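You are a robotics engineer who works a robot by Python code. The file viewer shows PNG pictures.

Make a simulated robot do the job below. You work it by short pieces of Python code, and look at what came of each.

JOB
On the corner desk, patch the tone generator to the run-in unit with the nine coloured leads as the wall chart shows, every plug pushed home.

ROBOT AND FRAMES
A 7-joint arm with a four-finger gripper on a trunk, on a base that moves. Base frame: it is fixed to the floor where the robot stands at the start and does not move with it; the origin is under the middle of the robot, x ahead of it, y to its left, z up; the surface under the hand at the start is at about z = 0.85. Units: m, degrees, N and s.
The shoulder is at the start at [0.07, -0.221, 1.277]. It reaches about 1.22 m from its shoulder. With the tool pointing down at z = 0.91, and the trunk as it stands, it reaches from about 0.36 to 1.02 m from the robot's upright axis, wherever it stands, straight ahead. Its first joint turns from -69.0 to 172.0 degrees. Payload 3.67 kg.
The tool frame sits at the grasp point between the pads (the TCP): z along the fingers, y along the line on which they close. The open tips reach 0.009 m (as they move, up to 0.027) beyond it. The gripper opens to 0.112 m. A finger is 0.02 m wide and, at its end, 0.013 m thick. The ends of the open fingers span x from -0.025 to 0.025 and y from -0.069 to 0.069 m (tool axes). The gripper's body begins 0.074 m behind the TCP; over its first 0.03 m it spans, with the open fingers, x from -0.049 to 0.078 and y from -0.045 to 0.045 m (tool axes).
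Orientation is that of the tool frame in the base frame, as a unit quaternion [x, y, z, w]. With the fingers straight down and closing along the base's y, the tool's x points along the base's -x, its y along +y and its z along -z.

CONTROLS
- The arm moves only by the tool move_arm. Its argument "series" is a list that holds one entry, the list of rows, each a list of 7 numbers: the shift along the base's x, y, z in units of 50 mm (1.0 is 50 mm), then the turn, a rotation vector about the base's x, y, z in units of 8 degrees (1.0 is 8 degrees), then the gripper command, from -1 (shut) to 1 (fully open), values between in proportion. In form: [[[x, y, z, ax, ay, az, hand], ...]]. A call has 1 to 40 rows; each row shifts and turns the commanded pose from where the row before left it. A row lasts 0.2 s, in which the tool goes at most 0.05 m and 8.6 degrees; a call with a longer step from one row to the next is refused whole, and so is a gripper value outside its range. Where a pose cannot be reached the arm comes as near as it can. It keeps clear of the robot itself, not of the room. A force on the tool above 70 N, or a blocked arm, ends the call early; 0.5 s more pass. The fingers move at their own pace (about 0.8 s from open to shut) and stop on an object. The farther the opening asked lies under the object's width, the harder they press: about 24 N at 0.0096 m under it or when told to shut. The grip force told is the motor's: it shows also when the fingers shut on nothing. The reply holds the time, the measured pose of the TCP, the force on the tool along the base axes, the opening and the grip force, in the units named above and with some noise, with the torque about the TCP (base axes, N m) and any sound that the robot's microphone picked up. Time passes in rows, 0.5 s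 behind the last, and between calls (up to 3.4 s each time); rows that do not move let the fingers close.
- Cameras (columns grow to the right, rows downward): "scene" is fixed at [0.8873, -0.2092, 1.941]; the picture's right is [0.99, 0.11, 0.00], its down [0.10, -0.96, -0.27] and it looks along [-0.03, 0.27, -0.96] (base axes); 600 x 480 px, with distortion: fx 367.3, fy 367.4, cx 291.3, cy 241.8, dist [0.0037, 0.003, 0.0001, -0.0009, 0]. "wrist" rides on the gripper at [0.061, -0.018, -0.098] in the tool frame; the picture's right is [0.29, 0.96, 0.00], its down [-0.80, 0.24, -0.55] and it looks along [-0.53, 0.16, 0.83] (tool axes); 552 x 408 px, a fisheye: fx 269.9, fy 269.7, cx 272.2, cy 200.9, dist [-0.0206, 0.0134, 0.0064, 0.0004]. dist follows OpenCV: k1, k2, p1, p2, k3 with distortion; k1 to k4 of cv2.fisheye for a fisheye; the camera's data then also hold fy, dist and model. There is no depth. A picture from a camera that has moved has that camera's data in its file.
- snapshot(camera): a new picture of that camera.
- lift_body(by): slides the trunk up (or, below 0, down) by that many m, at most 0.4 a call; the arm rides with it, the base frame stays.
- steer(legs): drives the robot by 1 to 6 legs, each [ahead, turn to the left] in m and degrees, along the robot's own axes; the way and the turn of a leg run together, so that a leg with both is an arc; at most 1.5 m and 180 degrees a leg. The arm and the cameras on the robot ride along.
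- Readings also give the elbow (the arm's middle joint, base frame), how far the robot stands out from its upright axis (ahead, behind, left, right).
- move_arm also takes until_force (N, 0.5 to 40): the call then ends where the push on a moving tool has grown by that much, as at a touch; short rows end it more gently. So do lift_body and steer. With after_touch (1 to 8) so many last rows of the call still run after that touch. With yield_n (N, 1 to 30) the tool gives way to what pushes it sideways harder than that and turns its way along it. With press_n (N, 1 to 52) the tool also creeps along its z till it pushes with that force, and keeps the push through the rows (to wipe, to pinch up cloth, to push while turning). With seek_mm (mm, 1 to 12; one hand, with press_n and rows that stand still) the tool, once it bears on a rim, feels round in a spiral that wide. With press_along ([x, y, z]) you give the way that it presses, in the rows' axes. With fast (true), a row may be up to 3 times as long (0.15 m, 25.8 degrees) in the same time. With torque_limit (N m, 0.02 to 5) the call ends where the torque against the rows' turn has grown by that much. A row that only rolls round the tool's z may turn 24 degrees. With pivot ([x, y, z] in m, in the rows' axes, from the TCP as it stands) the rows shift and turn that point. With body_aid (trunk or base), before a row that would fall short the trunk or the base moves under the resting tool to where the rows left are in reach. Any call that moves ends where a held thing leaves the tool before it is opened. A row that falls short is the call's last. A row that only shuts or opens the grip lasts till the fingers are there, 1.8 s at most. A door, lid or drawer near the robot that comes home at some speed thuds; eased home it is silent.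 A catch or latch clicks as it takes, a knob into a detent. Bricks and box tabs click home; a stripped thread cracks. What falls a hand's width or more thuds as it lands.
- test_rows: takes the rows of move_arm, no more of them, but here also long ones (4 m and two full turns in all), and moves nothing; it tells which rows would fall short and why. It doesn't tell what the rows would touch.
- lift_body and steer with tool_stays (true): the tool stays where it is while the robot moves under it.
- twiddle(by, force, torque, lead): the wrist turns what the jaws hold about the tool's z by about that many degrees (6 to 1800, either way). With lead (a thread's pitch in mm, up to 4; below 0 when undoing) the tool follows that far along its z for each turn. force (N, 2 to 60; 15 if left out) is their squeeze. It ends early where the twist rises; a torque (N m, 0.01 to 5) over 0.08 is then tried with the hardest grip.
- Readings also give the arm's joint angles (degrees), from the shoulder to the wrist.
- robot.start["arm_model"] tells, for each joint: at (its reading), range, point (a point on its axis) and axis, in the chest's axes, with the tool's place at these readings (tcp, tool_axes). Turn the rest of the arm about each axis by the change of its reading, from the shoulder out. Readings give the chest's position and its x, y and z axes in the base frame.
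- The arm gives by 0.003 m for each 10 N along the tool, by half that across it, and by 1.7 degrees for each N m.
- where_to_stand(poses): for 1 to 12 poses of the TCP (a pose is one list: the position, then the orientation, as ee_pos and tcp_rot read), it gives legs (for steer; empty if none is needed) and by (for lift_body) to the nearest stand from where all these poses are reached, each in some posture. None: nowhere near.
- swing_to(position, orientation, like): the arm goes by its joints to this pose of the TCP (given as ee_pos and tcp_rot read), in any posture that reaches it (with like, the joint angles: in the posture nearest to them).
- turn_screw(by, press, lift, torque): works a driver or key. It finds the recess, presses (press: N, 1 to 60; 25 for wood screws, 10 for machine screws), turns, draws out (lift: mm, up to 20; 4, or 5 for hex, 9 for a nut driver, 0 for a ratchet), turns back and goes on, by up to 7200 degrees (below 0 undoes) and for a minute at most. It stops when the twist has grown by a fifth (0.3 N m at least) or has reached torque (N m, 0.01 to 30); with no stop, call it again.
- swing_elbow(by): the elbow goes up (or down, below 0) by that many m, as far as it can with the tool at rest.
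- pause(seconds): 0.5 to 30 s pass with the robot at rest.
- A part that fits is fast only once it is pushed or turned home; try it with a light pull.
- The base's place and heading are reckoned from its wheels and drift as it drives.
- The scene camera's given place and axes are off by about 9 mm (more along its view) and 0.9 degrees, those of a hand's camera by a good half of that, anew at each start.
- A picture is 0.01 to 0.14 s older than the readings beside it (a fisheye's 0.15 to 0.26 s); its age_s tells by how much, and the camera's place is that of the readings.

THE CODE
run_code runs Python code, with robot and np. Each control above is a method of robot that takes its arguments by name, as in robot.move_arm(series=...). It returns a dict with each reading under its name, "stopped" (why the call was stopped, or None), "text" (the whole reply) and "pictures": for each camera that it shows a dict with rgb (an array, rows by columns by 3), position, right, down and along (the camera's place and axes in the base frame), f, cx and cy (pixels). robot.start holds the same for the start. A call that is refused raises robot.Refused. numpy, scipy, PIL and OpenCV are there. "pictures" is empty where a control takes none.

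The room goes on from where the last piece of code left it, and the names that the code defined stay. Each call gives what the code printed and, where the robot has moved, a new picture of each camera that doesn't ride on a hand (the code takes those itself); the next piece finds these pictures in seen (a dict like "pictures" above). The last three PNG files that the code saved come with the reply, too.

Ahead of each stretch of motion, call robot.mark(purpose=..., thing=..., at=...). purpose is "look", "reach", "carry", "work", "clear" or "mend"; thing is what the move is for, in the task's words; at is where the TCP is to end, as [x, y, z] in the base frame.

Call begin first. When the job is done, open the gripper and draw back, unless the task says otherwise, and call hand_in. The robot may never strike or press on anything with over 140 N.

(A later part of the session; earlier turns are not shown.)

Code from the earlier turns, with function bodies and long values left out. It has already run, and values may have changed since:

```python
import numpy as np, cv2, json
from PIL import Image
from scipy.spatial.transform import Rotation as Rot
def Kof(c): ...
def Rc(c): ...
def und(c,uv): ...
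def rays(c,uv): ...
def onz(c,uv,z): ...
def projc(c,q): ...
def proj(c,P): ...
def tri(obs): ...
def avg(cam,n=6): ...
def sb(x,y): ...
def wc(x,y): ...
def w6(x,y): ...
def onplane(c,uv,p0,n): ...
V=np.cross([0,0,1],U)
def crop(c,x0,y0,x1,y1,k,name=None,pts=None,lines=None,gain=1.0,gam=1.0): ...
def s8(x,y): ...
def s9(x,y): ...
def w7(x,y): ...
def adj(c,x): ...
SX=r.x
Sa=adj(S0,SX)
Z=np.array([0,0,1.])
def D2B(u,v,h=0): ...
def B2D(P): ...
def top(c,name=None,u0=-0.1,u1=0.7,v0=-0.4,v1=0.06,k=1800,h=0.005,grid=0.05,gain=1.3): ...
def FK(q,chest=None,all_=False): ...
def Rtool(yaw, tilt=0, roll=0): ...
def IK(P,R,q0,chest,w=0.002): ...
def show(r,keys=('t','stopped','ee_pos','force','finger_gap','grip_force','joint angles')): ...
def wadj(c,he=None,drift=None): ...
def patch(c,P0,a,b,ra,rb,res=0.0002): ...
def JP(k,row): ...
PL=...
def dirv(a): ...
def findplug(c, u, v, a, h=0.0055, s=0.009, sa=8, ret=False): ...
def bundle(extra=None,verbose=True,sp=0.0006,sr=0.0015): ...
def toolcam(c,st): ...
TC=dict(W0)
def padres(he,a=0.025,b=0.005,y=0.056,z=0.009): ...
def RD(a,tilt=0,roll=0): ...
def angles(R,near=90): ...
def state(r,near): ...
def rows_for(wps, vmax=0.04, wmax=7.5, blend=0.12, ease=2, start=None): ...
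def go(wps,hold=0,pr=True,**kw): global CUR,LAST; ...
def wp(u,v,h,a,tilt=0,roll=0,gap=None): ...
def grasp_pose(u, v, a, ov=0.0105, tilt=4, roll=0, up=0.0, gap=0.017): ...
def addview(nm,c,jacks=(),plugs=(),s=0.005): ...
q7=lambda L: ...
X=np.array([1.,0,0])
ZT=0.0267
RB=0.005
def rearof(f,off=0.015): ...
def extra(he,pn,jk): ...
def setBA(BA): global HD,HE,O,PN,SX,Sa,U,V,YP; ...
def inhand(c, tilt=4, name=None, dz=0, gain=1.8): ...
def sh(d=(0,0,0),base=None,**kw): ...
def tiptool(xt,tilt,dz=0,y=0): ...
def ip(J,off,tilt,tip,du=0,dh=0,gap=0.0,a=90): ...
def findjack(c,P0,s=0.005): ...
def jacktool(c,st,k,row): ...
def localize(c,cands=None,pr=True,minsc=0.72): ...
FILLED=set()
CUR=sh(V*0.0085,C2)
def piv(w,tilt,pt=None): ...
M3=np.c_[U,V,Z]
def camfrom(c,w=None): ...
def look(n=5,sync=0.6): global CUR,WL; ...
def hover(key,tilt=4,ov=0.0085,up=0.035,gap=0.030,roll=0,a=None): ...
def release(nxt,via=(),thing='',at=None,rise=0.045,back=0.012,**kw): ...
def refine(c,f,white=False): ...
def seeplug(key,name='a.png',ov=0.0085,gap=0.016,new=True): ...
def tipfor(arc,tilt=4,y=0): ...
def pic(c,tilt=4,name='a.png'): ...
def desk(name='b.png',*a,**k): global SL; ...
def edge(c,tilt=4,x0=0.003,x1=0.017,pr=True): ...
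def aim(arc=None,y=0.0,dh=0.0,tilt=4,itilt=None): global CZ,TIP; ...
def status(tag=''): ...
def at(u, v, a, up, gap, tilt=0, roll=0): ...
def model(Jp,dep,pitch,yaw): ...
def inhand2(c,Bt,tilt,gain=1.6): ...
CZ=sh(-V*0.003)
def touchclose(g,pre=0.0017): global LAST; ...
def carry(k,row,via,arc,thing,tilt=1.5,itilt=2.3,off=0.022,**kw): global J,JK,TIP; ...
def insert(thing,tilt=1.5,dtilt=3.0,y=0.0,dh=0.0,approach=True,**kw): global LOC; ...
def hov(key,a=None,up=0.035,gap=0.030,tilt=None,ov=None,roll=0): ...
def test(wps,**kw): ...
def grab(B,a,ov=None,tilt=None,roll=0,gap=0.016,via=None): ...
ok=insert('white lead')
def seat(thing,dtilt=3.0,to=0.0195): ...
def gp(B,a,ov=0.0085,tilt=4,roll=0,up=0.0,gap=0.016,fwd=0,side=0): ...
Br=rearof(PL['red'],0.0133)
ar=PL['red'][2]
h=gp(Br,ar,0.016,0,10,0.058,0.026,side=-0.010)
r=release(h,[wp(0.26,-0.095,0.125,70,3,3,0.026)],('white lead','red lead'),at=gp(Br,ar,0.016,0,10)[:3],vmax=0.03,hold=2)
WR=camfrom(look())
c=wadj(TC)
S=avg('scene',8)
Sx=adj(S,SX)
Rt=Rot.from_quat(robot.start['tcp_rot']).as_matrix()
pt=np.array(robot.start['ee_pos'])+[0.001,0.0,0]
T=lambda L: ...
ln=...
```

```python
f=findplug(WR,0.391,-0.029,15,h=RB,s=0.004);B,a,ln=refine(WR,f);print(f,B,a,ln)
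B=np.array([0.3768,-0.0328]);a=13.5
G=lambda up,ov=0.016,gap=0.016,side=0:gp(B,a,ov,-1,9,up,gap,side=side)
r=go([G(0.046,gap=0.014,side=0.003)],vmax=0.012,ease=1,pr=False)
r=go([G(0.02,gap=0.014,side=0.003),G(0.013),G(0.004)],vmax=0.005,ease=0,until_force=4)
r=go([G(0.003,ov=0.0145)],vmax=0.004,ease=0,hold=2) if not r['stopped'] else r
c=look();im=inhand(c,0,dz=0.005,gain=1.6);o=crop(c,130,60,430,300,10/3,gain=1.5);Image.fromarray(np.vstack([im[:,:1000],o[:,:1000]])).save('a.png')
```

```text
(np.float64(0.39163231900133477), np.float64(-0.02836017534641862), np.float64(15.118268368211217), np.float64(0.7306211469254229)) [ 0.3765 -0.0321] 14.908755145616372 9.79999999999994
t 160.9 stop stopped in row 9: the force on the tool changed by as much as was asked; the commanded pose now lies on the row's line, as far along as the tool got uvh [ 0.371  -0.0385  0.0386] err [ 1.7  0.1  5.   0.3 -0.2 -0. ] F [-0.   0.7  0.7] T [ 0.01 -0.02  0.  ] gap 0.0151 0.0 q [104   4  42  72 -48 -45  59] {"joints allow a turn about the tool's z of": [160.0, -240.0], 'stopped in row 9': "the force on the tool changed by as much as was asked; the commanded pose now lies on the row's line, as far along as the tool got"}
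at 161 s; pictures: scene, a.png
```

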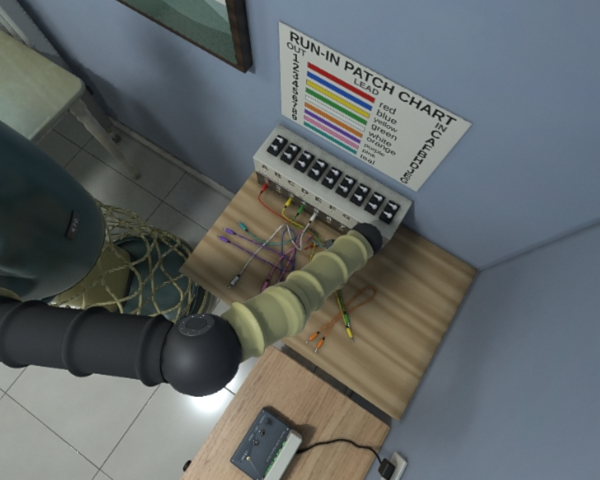

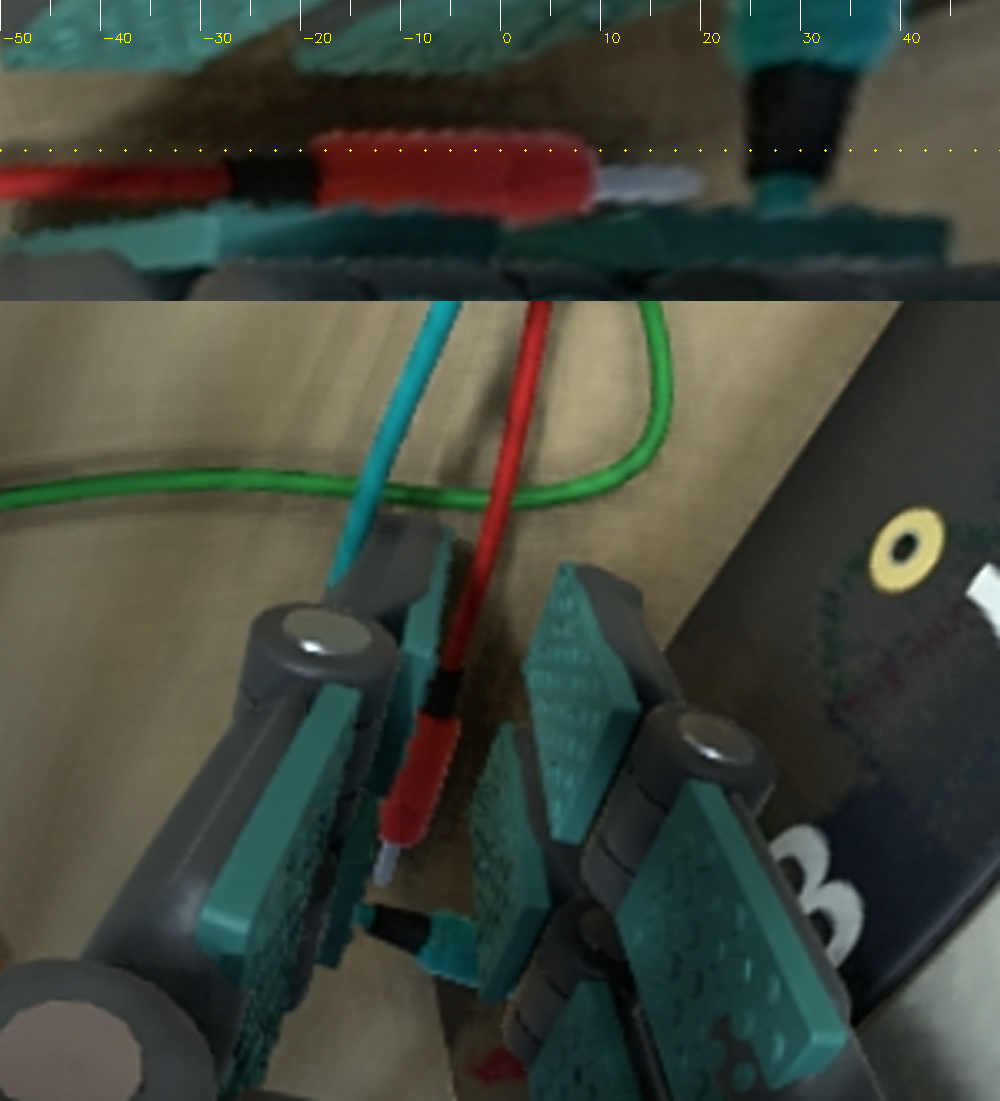

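```python
r=go([sh(-dirv(a)*0.003,gap=0.016),sh(-dirv(a)*0.003-Z*0.003,gap=0.016)],vmax=0.002,ease=0,blend=0,hold=3)
print(np.array(r['mean force'])@M3)
c=avg('wrist',4);im=inhand(c,0,dz=0.009,gain=1.6);o=crop(c,130,60,430,300,10/3,gain=1.5);Image.fromarray(np.vstack([im[:,:1000],o[:,:1000]])).save('a.png')
```

```text
t 162.3 stop None uvh [ 0.3653 -0.0389  0.0363] err [-2.2  0.3  1.2 -0.4  0.2 -0.1] F [0.9 1.6 2. ] T [-0.04 -0.08  0.02] gap 0.0151 0.1 q [105   3  41  73 -48 -45  60] {'mean force': [1.41, 1.18, 1.65], "joints allow a turn about the tool's z of": [160.0, -240.0]}
[0.7161 1.6934 1.65  ]
at 162 s; pictures: scene, a.png
```

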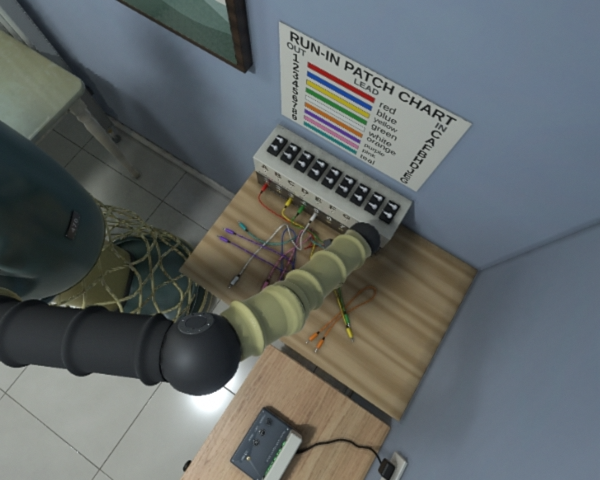

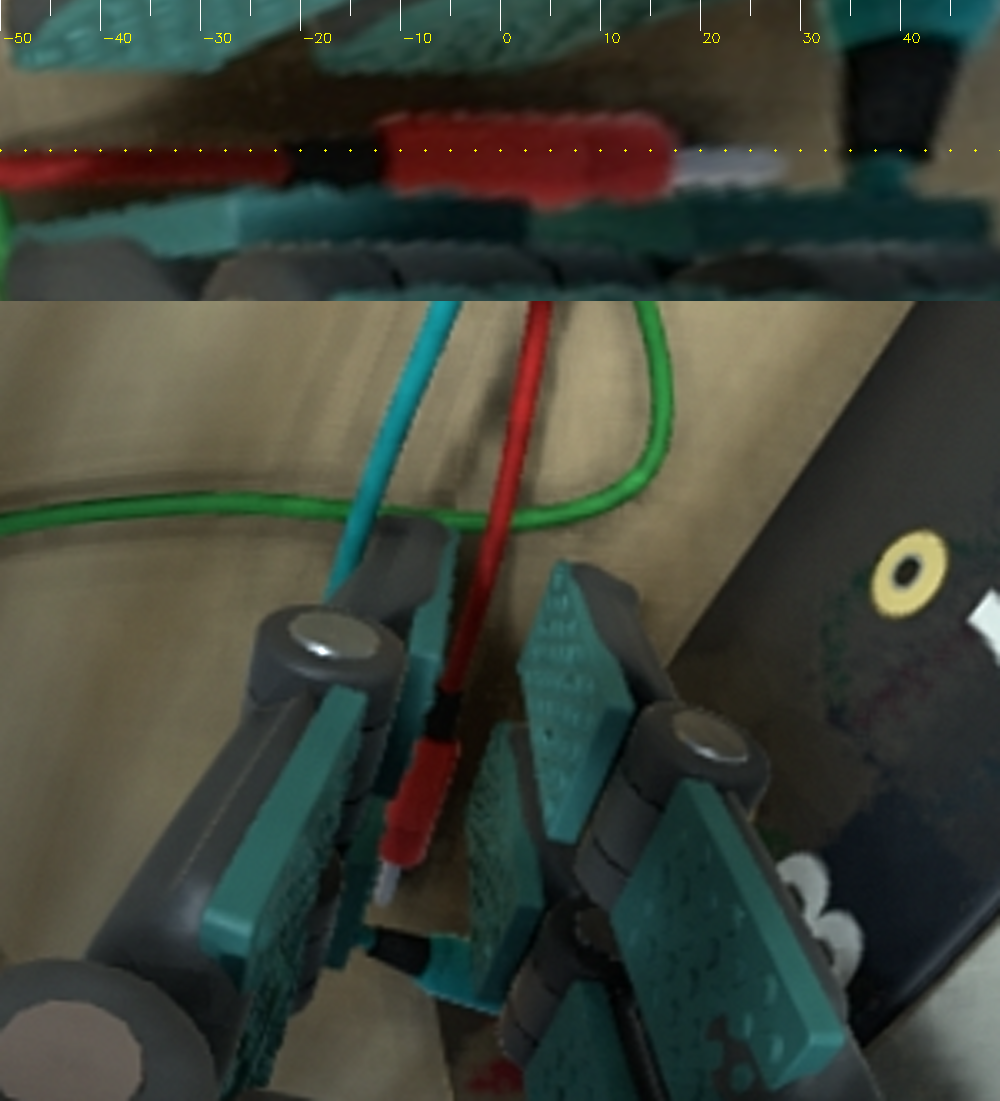

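```python
pt=np.array([-0.015,0,0.031]);w=CUR.copy();P=w[:3]+RD(*w[3:6])@pt;w[5]=7;w[4]=-0.5;w[:3]=P-RD(*w[3:6])@pt+dirv(a)*0.002;w[6]=0.0135
r=go([sh(-Z*0.002,w)],vmax=0.002,ease=0,hold=1)
g=w.copy();g[2]=gp(B,a,0.014,-0.5,7)[2];print(B2D(g[:3]))
r=go([sh(-Z*0.003,g)],vmax=0.0015,ease=0,until_force=6)
r=robot.move_arm(series=[[[0,0,0,0,0,0,-1.]]*3]);LAST=r;CUR[6]=0;print(r['finger_gap'],np.array(r['mean force'])@M3,B2D(r['ee_pos']),r.get('heard'))
c=avg('wrist',4);im=inhand(c,0,dz=0.002,gain=1.6);o=crop(c,130,60,430,300,10/3,gain=1.5);Image.fromarray(np.vstack([im[:,:1000],o[:,:1000]])).save('a.png')
```

```text
t 163.3 stop None uvh [ 0.3675 -0.0373  0.0344] err [-1.3  0.4  1.3 -0.1  0.4 -0.2] F [-0.9  0.6  0.7] T [-0.03 -0.04  0.01] gap 0.0136 0.0 q [105   2  40  72 -49 -46  61] {"joints allow a turn about the tool's z of": [150.0, -240.0]}
[ 0.3688 -0.0377  0.0289]
t 164.8 stop stopped in row 5: the force on the tool changed by as much as was asked; the commanded pose now lies on the row's line, as far along as the tool got uvh [ 0.3674 -0.0376  0.0322] err [-1.5  0.1  6.3 -0.1  0.4 -0.2] F [0.4 0.5 2.2] T [-0.05 -0.03  0.04] gap 0.0136 0.1 q [105   2  40  72 -49 -46  61] {"joints allow a turn about the tool's z of": [150.0, -240.0], 'stopped in row 5': "the force on the tool changed by as much as was asked; the commanded pose now lies on the row's line, as far along as the tool got"}
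0.0081 [-0.136  -0.2608  3.16  ] [ 0.3671 -0.0359  0.032 ] None
at 166 s; pictures: scene, a.png
```

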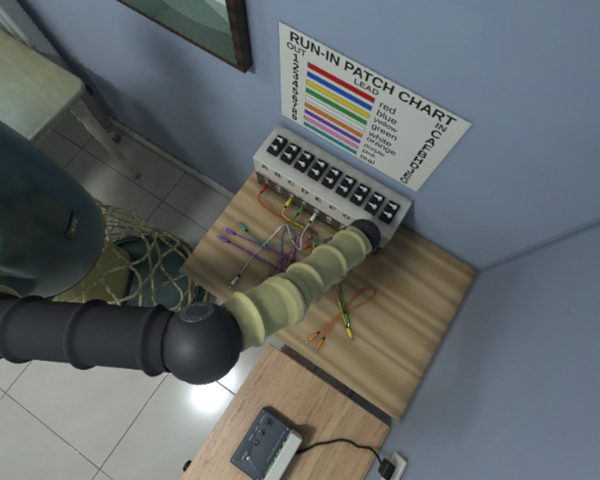

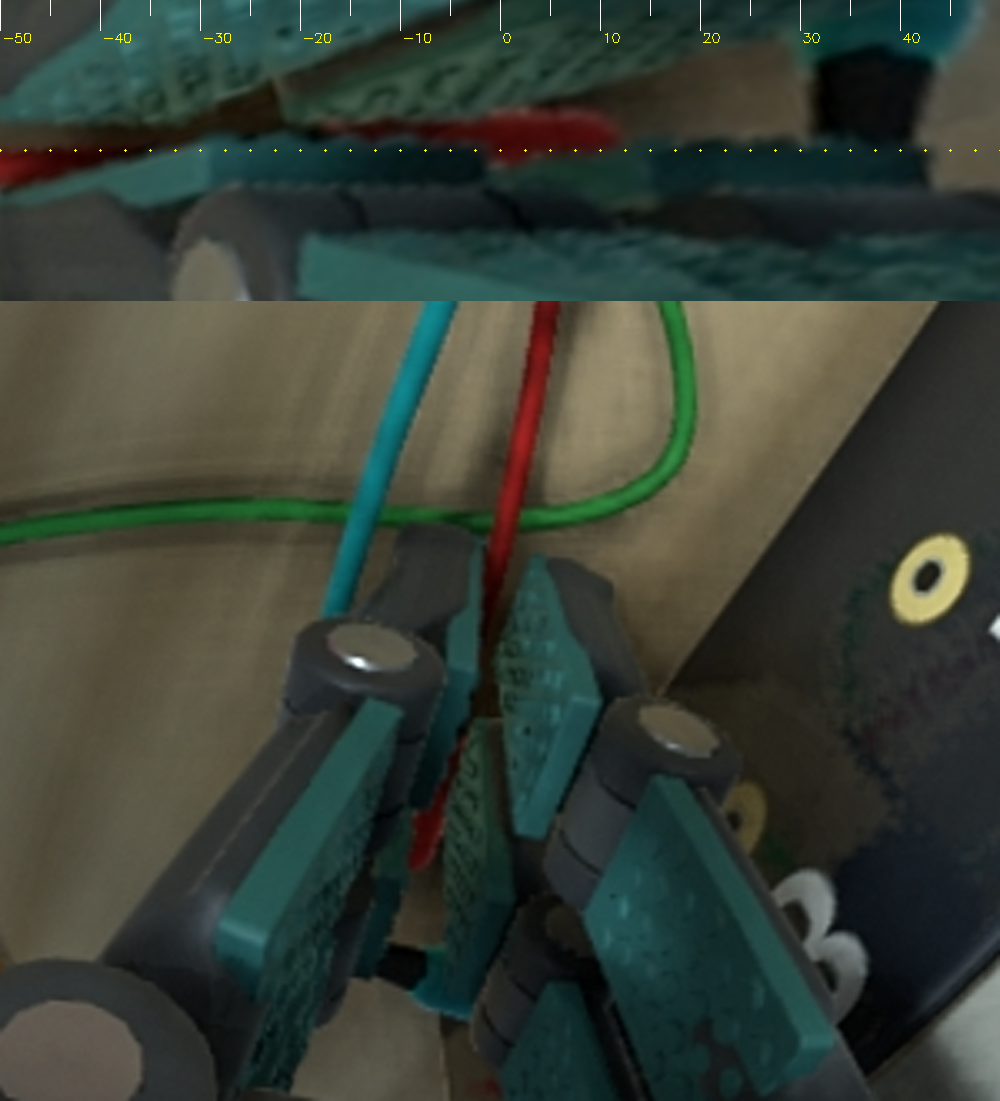

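```python
robot.mark(purpose='mend',thing='red lead',at=(CUR[:3]-Z*0.003).tolist())
r=go([sh(gap=0.014)],ease=0,hold=1,pr=False)
r=go([sh(-Z*0.002)],vmax=0.002,ease=0,hold=3)
print(np.array(r['mean force'])@M3)
c=avg('wrist',4);im=inhand(c,0,dz=0.005,gain=1.6);o=crop(c,130,60,430,300,10/3,gain=1.5);Image.fromarray(np.vstack([im[:,:1000],o[:,:1000]])).save('a.png')
```

```text
t 167.8 stop None uvh [ 0.3675 -0.036   0.0306] err [ 0.2  1.7  0.4 -0.  -0.4  0.2] F [-0.6  0.3  5.3] T [-0.1   0.09  0.  ] gap 0.0138 0.0 q [104   2  40  72 -48 -46  60] {'mean force': [0.26, 0.63, 5.25], "joints allow a turn about the tool's z of": [150.0, -240.0]}
[-0.0562  0.6792  5.25  ]
at 168 s; pictures: scene, a.png
```

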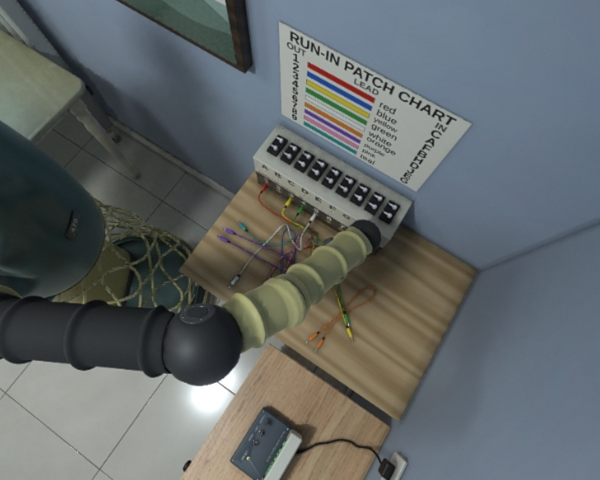

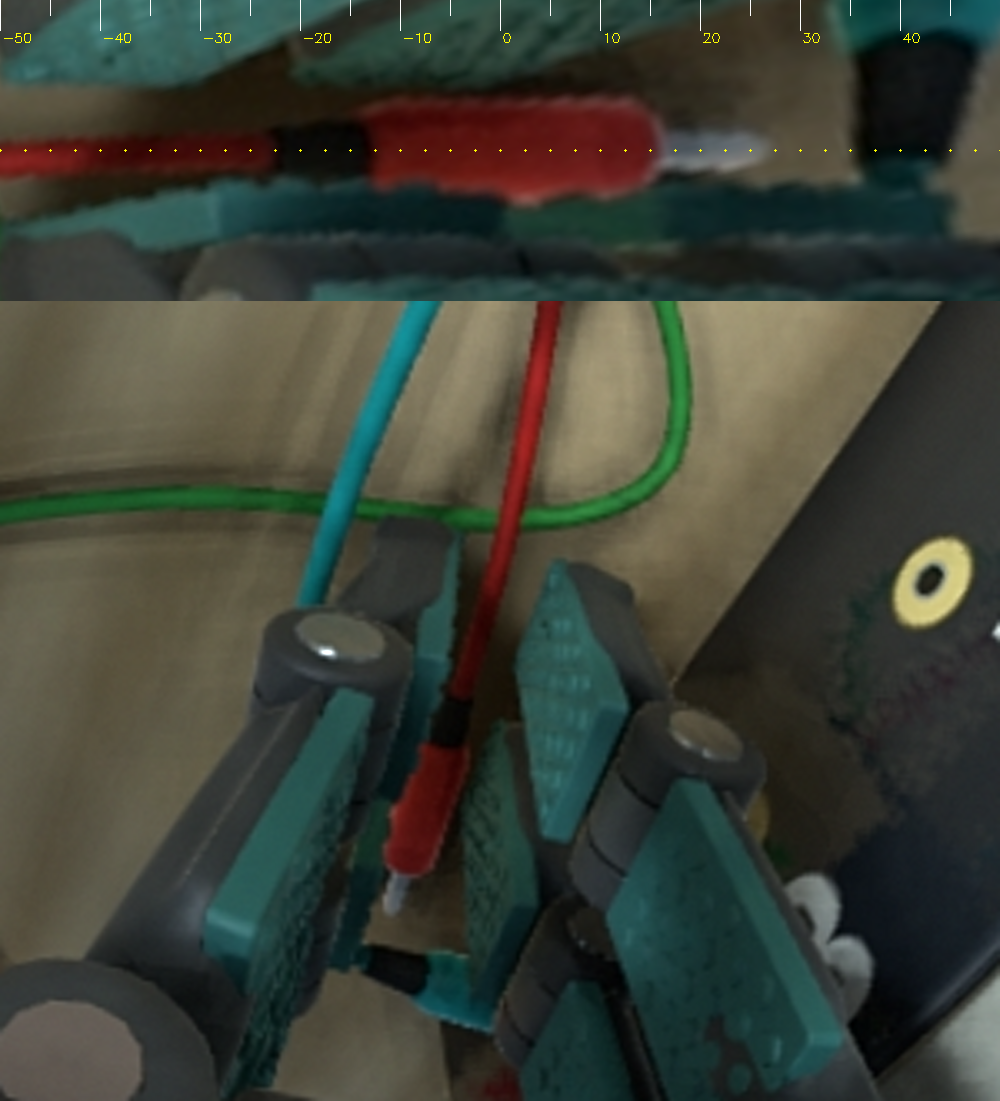

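```python
w=sh(dirv(a)*0.003+Z*0.001);r=go([sh(Z*0.0015+dirv(a)*0.001),w],vmax=0.002,ease=0,blend=0,pr=False)
g=w.copy();g[2]=gp(B,a,0.014,-0.5,7)[2]-0.0018;g[:3]-=dirv(a)*0.001
r=go([sh(-Z*0.003),g],vmax=0.002,ease=0,blend=0,hold=2)
if B2D(r['ee_pos'])[2]<0.0302:
    r=robot.move_arm(series=[[[0,0,0,0,0,0,-1.]]*3]);LAST=r;CUR[6]=0;print(r['finger_gap'],np.array(r['mean force'])@M3,B2D(r['ee_pos']),r.get('heard'))
c=avg('wrist',4);im=inhand(c,0,dz=0.002,gain=1.6);o=crop(c,130,60,430,300,10/3,gain=1.5);Image.fromarray(np.vstack([im[:,:1000],o[:,:1000]])).save('a.png')
```

```text
t 169.5 stop None uvh [ 0.3694 -0.0369  0.0296] err [ 0.1  0.2  2.5 -0.  -0.5  0.1] F [-0.3  0.6 11.2] T [-0.21  0.25  0.04] gap 0.0138 0.1 q [104   2  40  71 -48 -46  60] {'mean force': [-0.11, -0.58, 11.45], "joints allow a turn about the tool's z of": [150.0, -240.0]}
0.0097 [-0.1206 -1.7589  9.7   ] [ 0.3698 -0.0383  0.0289] None
at 171 s; pictures: scene, a.png
```

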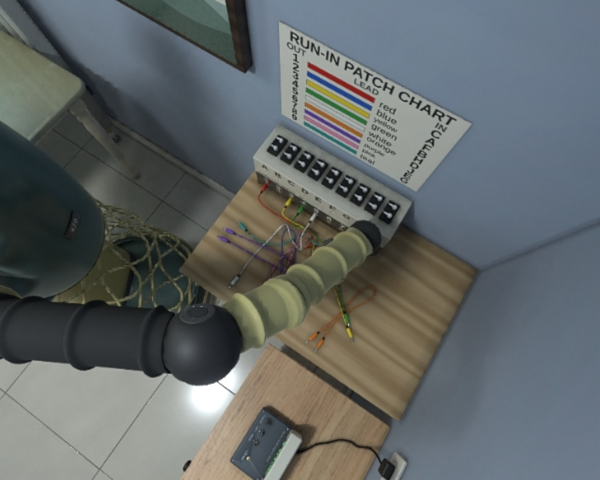

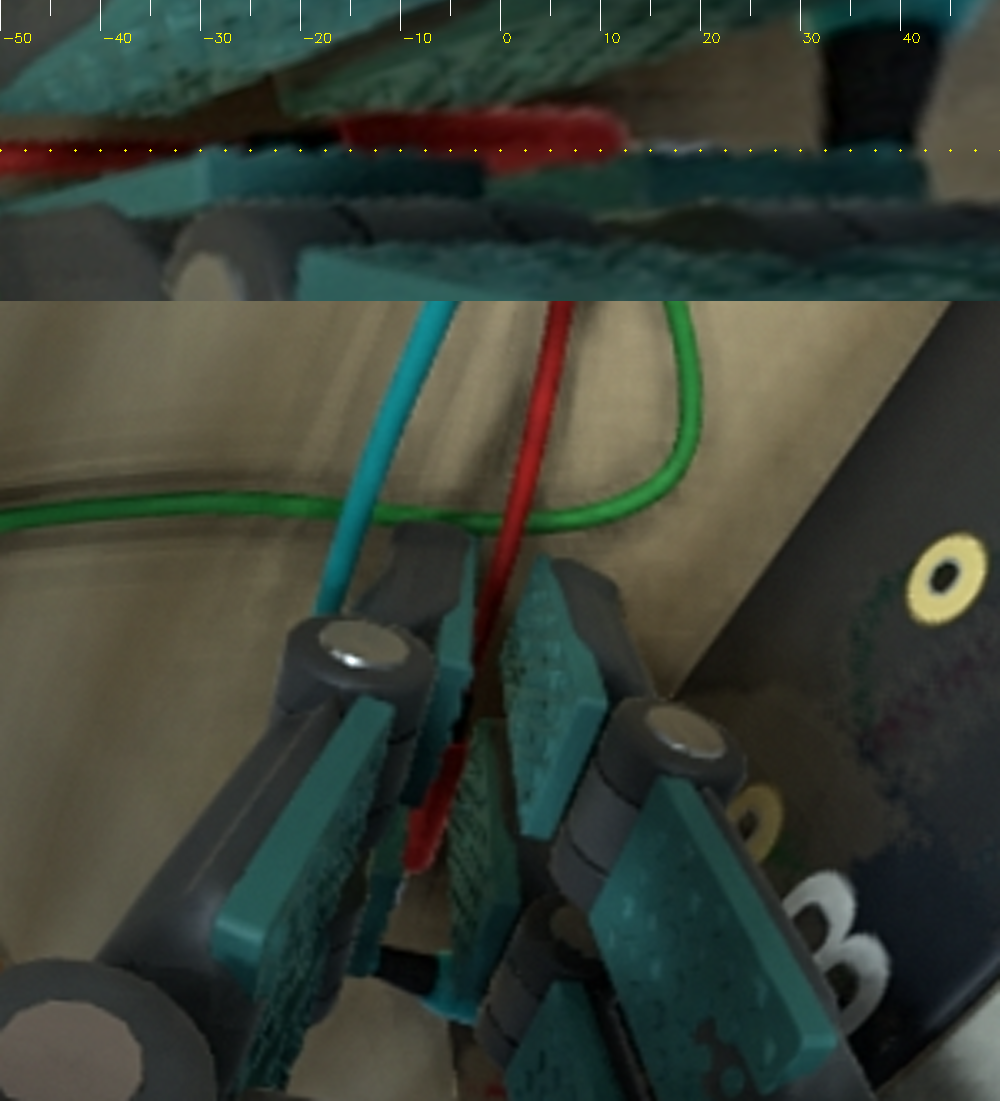

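```python
def tipfor(arc,tilt=4,y=0,dz=0): return tiptool(arc/1000+0.0105+0.0020,tilt,0.0017+dz,y)
DZ=0.0028;TIP=tipfor(13.3,-1,0,DZ);J=JP(3,1);JK=(3,1);pre=ip(J,0.020,0,TIP);print(B2D(pre[:3]))
robot.mark(purpose='carry',thing='red lead',at=(pre[:3]+V*0.034).tolist())
d=dirv(13.5)
r=go([sh(Z*0.014),sh(Z*0.016-d*0.03),sh(Z*0.06-d*0.045-V*0.005,roll=4),wp(0.26,-0.08,0.135,45,0,0)],vmax=0.016,hold=1)
c=look();pic(c,0);desk()
```

```text
[ 0.13   -0.0708  0.1476]
t 171.7 stop stopped in row 4: the held thing left the tool; the commanded pose is now the measured one uvh [ 0.3595 -0.0383  0.0355] err [ 99.5  41.7 -99.5 -31.3  -0.4   7.1] F [ 0.2 -0.4  0.2] T [-0.01  0.    0.01] gap 0.0001 20.1 q [106   2  39  74 -48 -45  61] {"joints allow a turn about the tool's z of": [150.0, -240.0], 'stopped in row 4': 'the held thing left the tool; the commanded pose is now the measured one'}
at 172 s; pictures: scene, a.png, b.png
```

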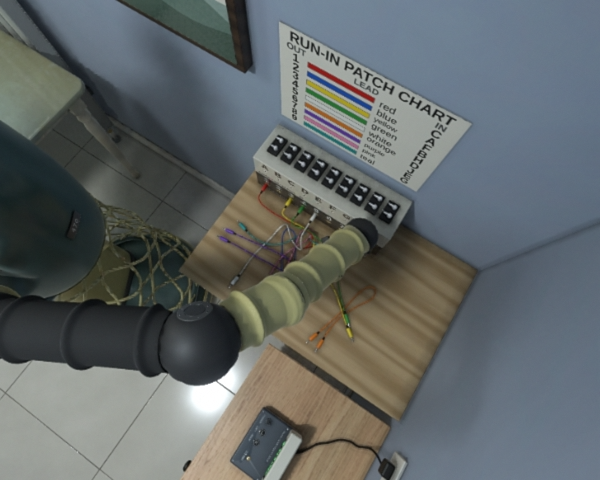

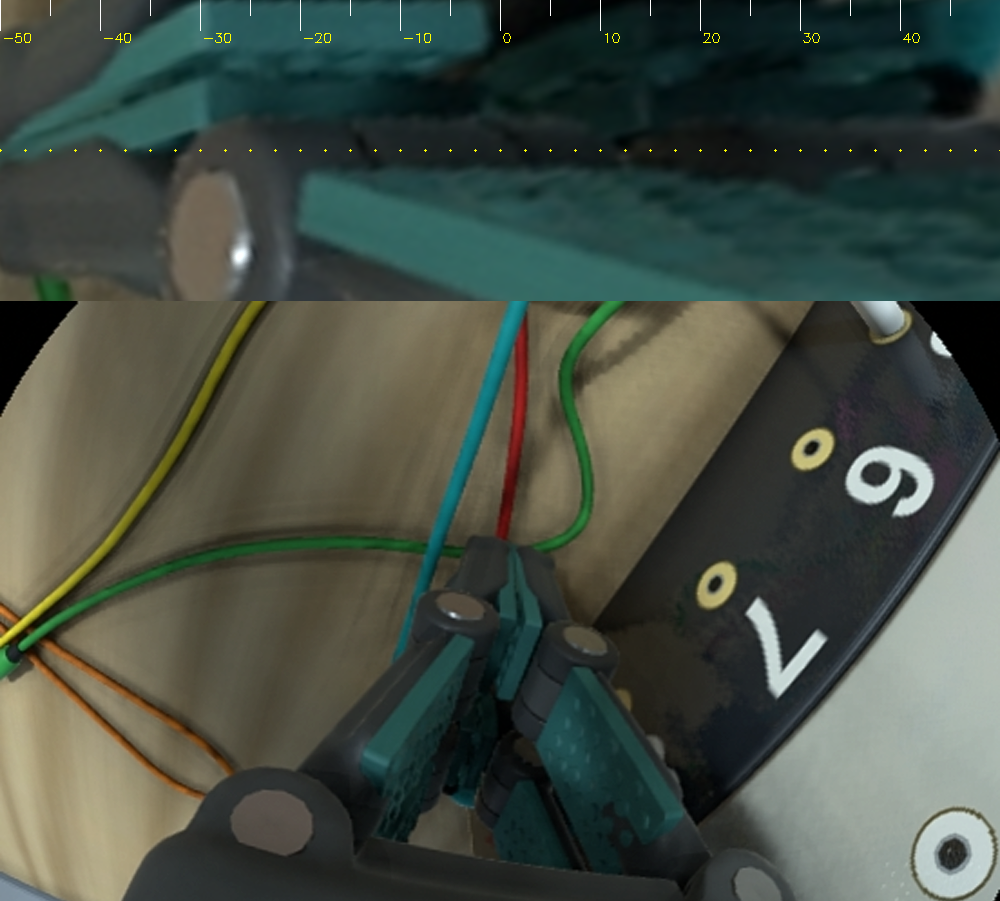

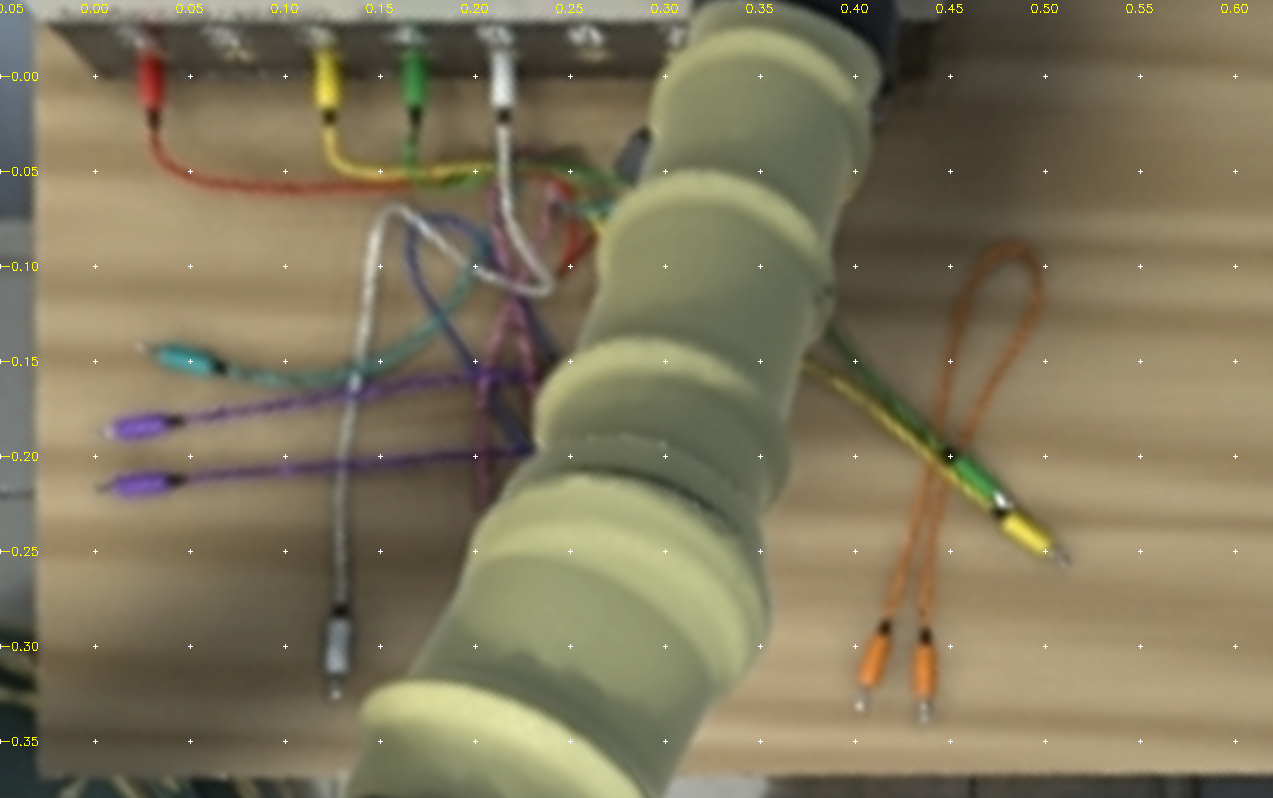

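```python
robot.mark(purpose='mend',thing='red lead',at=D2B(0.371,-0.043,0.0285).tolist())
w=np.r_[D2B(0.3685,-0.0385,0.0365),13.5,-2,7,0.015]
r=go([sh(Z*0.003,gap=0.015),w],vmax=0.005,ease=0,blend=0,hold=2)
c=look();im=inhand(c,0,dz=0.010,gain=1.6);o=crop(c,130,60,430,300,10/3,gain=1.5);Image.fromarray(np.vstack([im[:,:1000],o[:,:1000]])).save('a.png')
Pt,Rt,obs,cb=localize(c);print(B2D(Pt),B2D(CUR[:3]));top(cb,'b.png',0.31,0.43,-0.09,0.0,7000,0.003,0.01);0
```

```text
t 173.3 stop None uvh [ 0.3671 -0.0393  0.0373] err [-1.4 -0.8  0.8  0.1  0.3  0.1] F [-0.7 -0.2  0.2] T [ 0.    0.   -0.01] gap 0.0149 0.2 q [105   2  40  72 -46 -47  59] {'mean force': [0.22, 0.05, 0.26], "joints allow a turn about the tool's z of": [150.0, -240.0]}
jacks [(6, 0, 0.75), (7, 0, 0.75)] res [ 0.  -0.1 -0.1  0.1] x [-0.0012  0.0006 -0.0003 -0.0001 -0.0001 -0.    ]
[ 0.368  -0.0391  0.0374] [ 0.3676 -0.0386  0.0369]
at 173 s; pictures: scene, a.png, b.png
```

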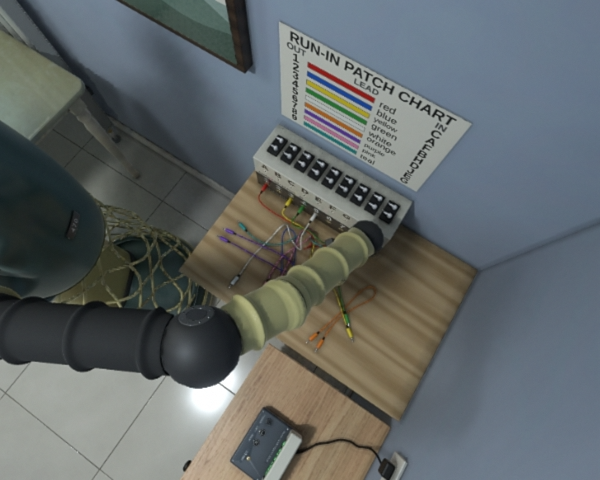

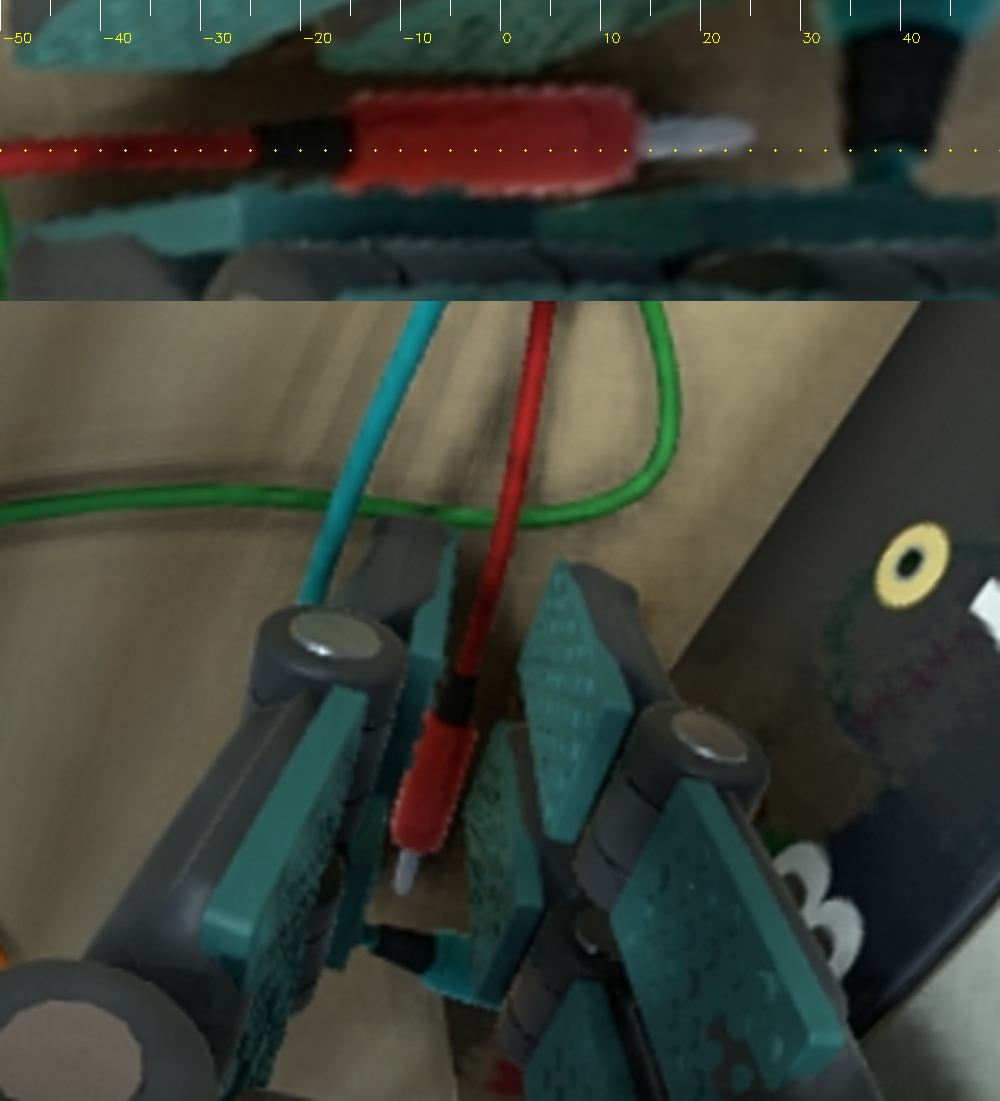

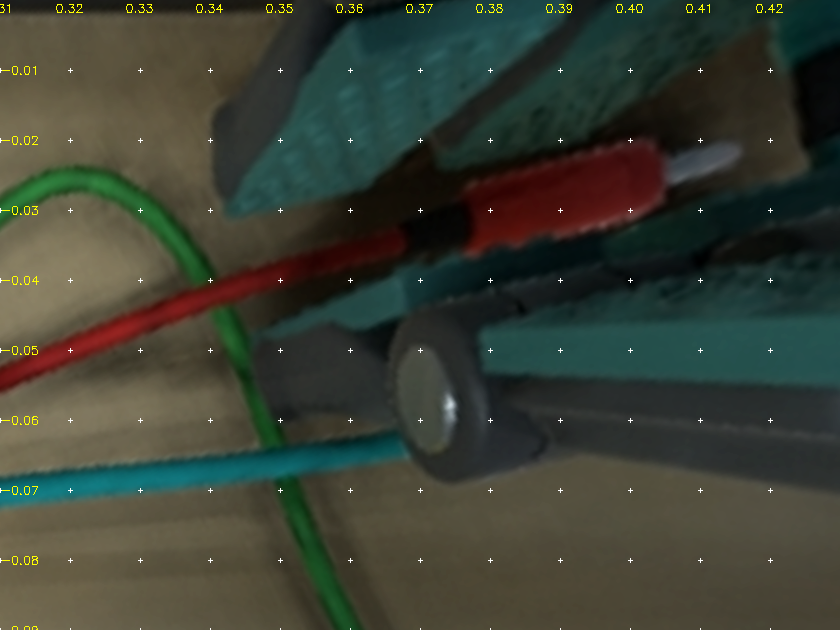

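```python
B=np.array([0.3760,-0.0326]);B2=np.array([0.3780,-0.0420])
w1=gp(B,14,0.016,-3,7,0.0025,0.014);w2=gp(B2,11,0.015,-4,2.5,0.003,0.0135,side=-0.0015);w3=gp(B2,11,0.015,-4,2.5,0.003,0.0135)
r=go([w1,w2,w3],vmax=0.003,wmax=1.5,ease=0,blend=0,hold=1)
g=gp(B2,11,0.015,-4,2.5,0,0.0135);print(B2D(g[:3]))
ok=touchclose(g);print(ok,LAST['ft_torque'])
c=avg('wrist',4);im=inhand(c,-4,dz=0.0012,gain=1.6);o=crop(c,130,60,430,300,10/3,gain=1.5);Image.fromarray(np.vstack([im[:,:1000],o[:,:1000]])).save('a.png')
```

```text
t 174.8 stop None uvh [ 0.3701 -0.043   0.0329] err [ 0.1  1.6  0.8  0.2  0.2 -0. ] F [0.3 5.2 3.6] T [ 0.14 -0.1   0.14] gap 0.0123 0.0 q [104   0  39  68 -45 -52  60] {"joints allow a turn about the tool's z of": [140.0, -240.0]}
[ 0.37   -0.0446  0.0291]
touch dz 3.4 F [0.2, 3.9, 1.7]
landed on something
False [-0.01, -0.05, 0.1]
at 176 s; pictures: scene, a.png
```

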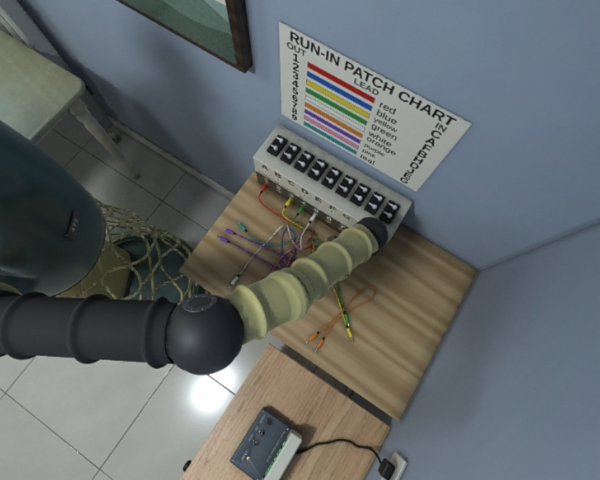

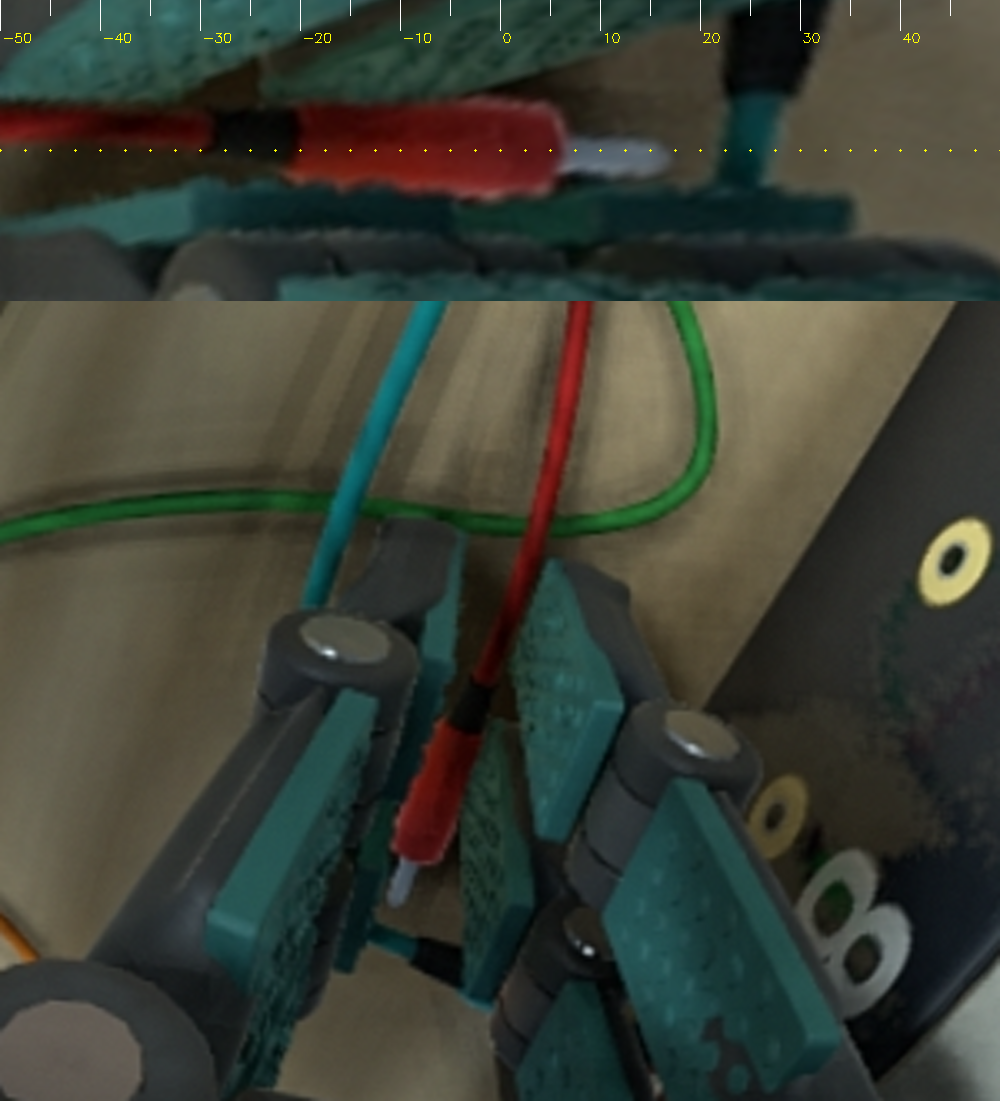

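```python
n=dirv(11+90);w=sh(n*0.0018+Z*0.0003,gap=0.015,roll=3,tilt=-4,a=10);r=go([w],vmax=0.003,ease=0,hold=1)
g=w.copy();g[2]=gp(B2,11,0.015,-4,3)[2];ok=touchclose(g);print(ok,np.array(LAST['ft_torque'])@M3,np.array(LAST['force'])@M3)
c=avg('wrist',4);im=inhand(c,-4,dz=0.0022,gain=1.6);o=crop(c,130,60,430,300,10/3,gain=1.5);Image.fromarray(np.vstack([im[:,:1000],o[:,:1000]])).save('a.png')
```

```text
t 176.8 stop None uvh [ 0.3692 -0.0421  0.0354] err [-0.2 -0.6  2.6 -0.1 -0.1 -0.5] F [-0.4  5.   2.3] T [-0.04 -0.03  0.15] gap 0.017 0.0 q [104   0  39  68 -44 -52  61] {"joints allow a turn about the tool's z of": [140.0, -240.0]}
no touch dz -3.5 F [2.5, 4.5, 4.2]
gap 0.0102 23.8 F [-0.1, 0.8, 5.26] z 0.8783
True [-0.0354 -0.0406  0.03  ] [-0.0502  0.5362  6.    ]
at 180 s; pictures: scene, a.png
```

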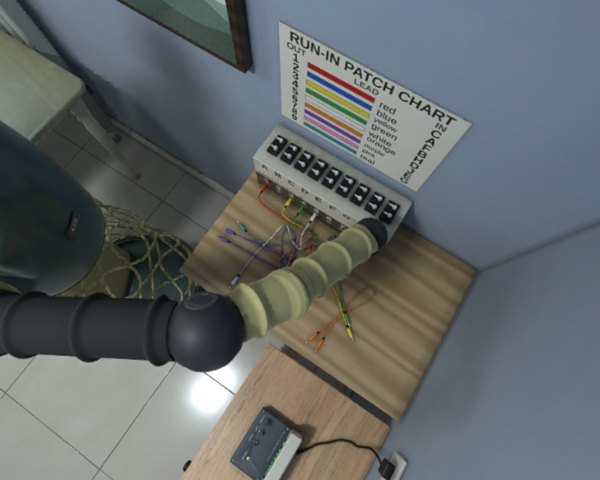

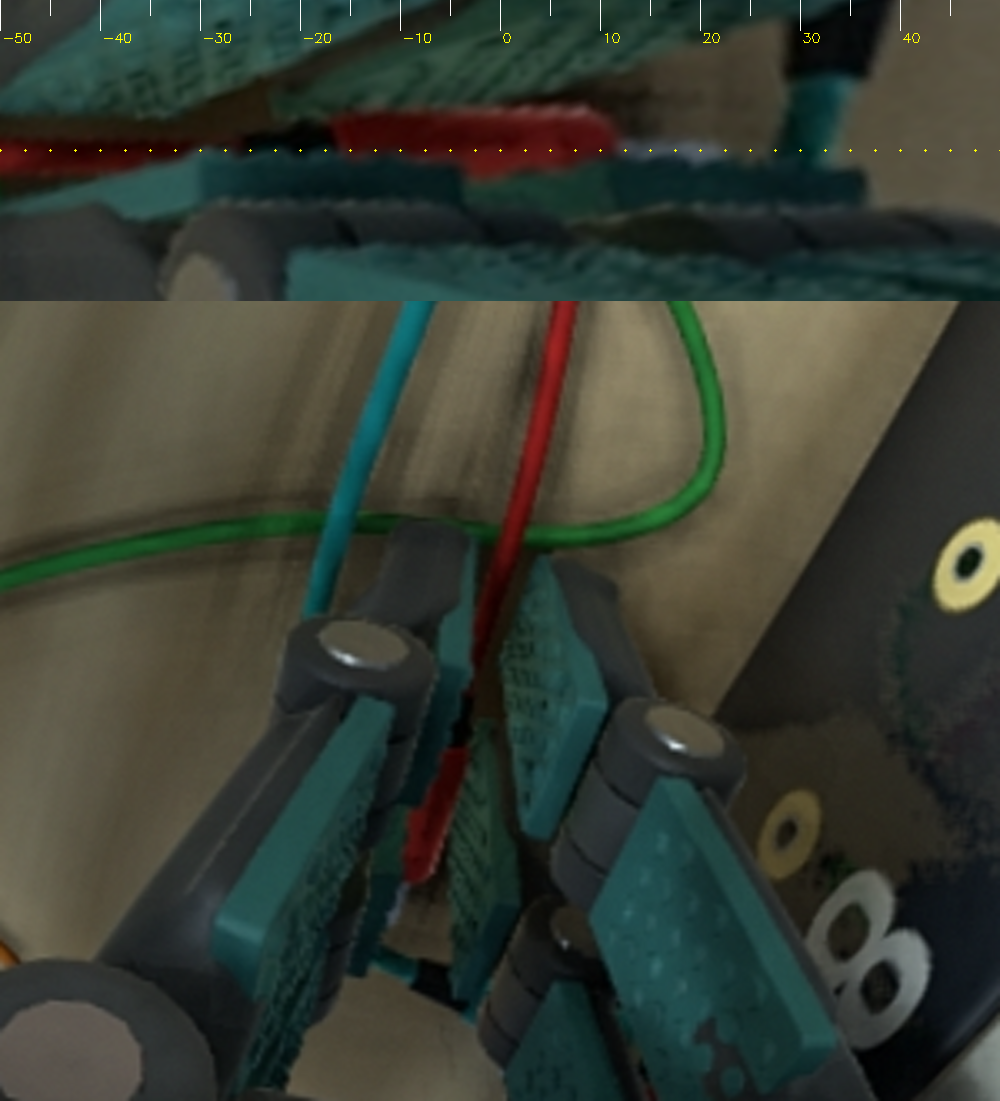

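```python
_inh=inhand
def inhand(c,tilt=4,name=None,dz=0,gain=1.8): return _inh(c,tilt,name,dz-0.05*min(np.tan(np.radians(tilt)),0),gain)
CUR[2]=0.8783-0.0016
TIP=tipfor(12.8,-4);J=JP(3,1);JK=(3,1);pre=ip(J,0.020,-3.5,TIP);print(B2D(pre[:3]))
robot.mark(purpose='carry',thing='red lead',at=(pre[:3]+V*0.034).tolist())
d=dirv(12)
r=go([sh(Z*0.016),sh(Z*0.018-d*0.03),sh(Z*0.06-d*0.045-V*0.005,roll=3),wp(0.26,-0.08,0.135,45,-3.5,0)],vmax=0.016,hold=2)
c=look();pic(c,-4);desk()
```

```text
[ 0.13   -0.0688  0.1465]
t 184.3 stop None uvh [ 0.2603 -0.0822  0.1358] err [ 0.3 -2.2  0.8 -0.1  0.1 -0.1] F [ 0.8 -0.7 -0.8] T [ 0.02 -0.04 -0.01] gap 0.0102 23.9 q [116   3  44  89 -52 -54  43] {'mean force': [0.53, 0.23, -0.36], "joints allow a turn about the tool's z of": [160.0, -220.0]}
at 184 s; pictures: scene, a.png, b.png
```

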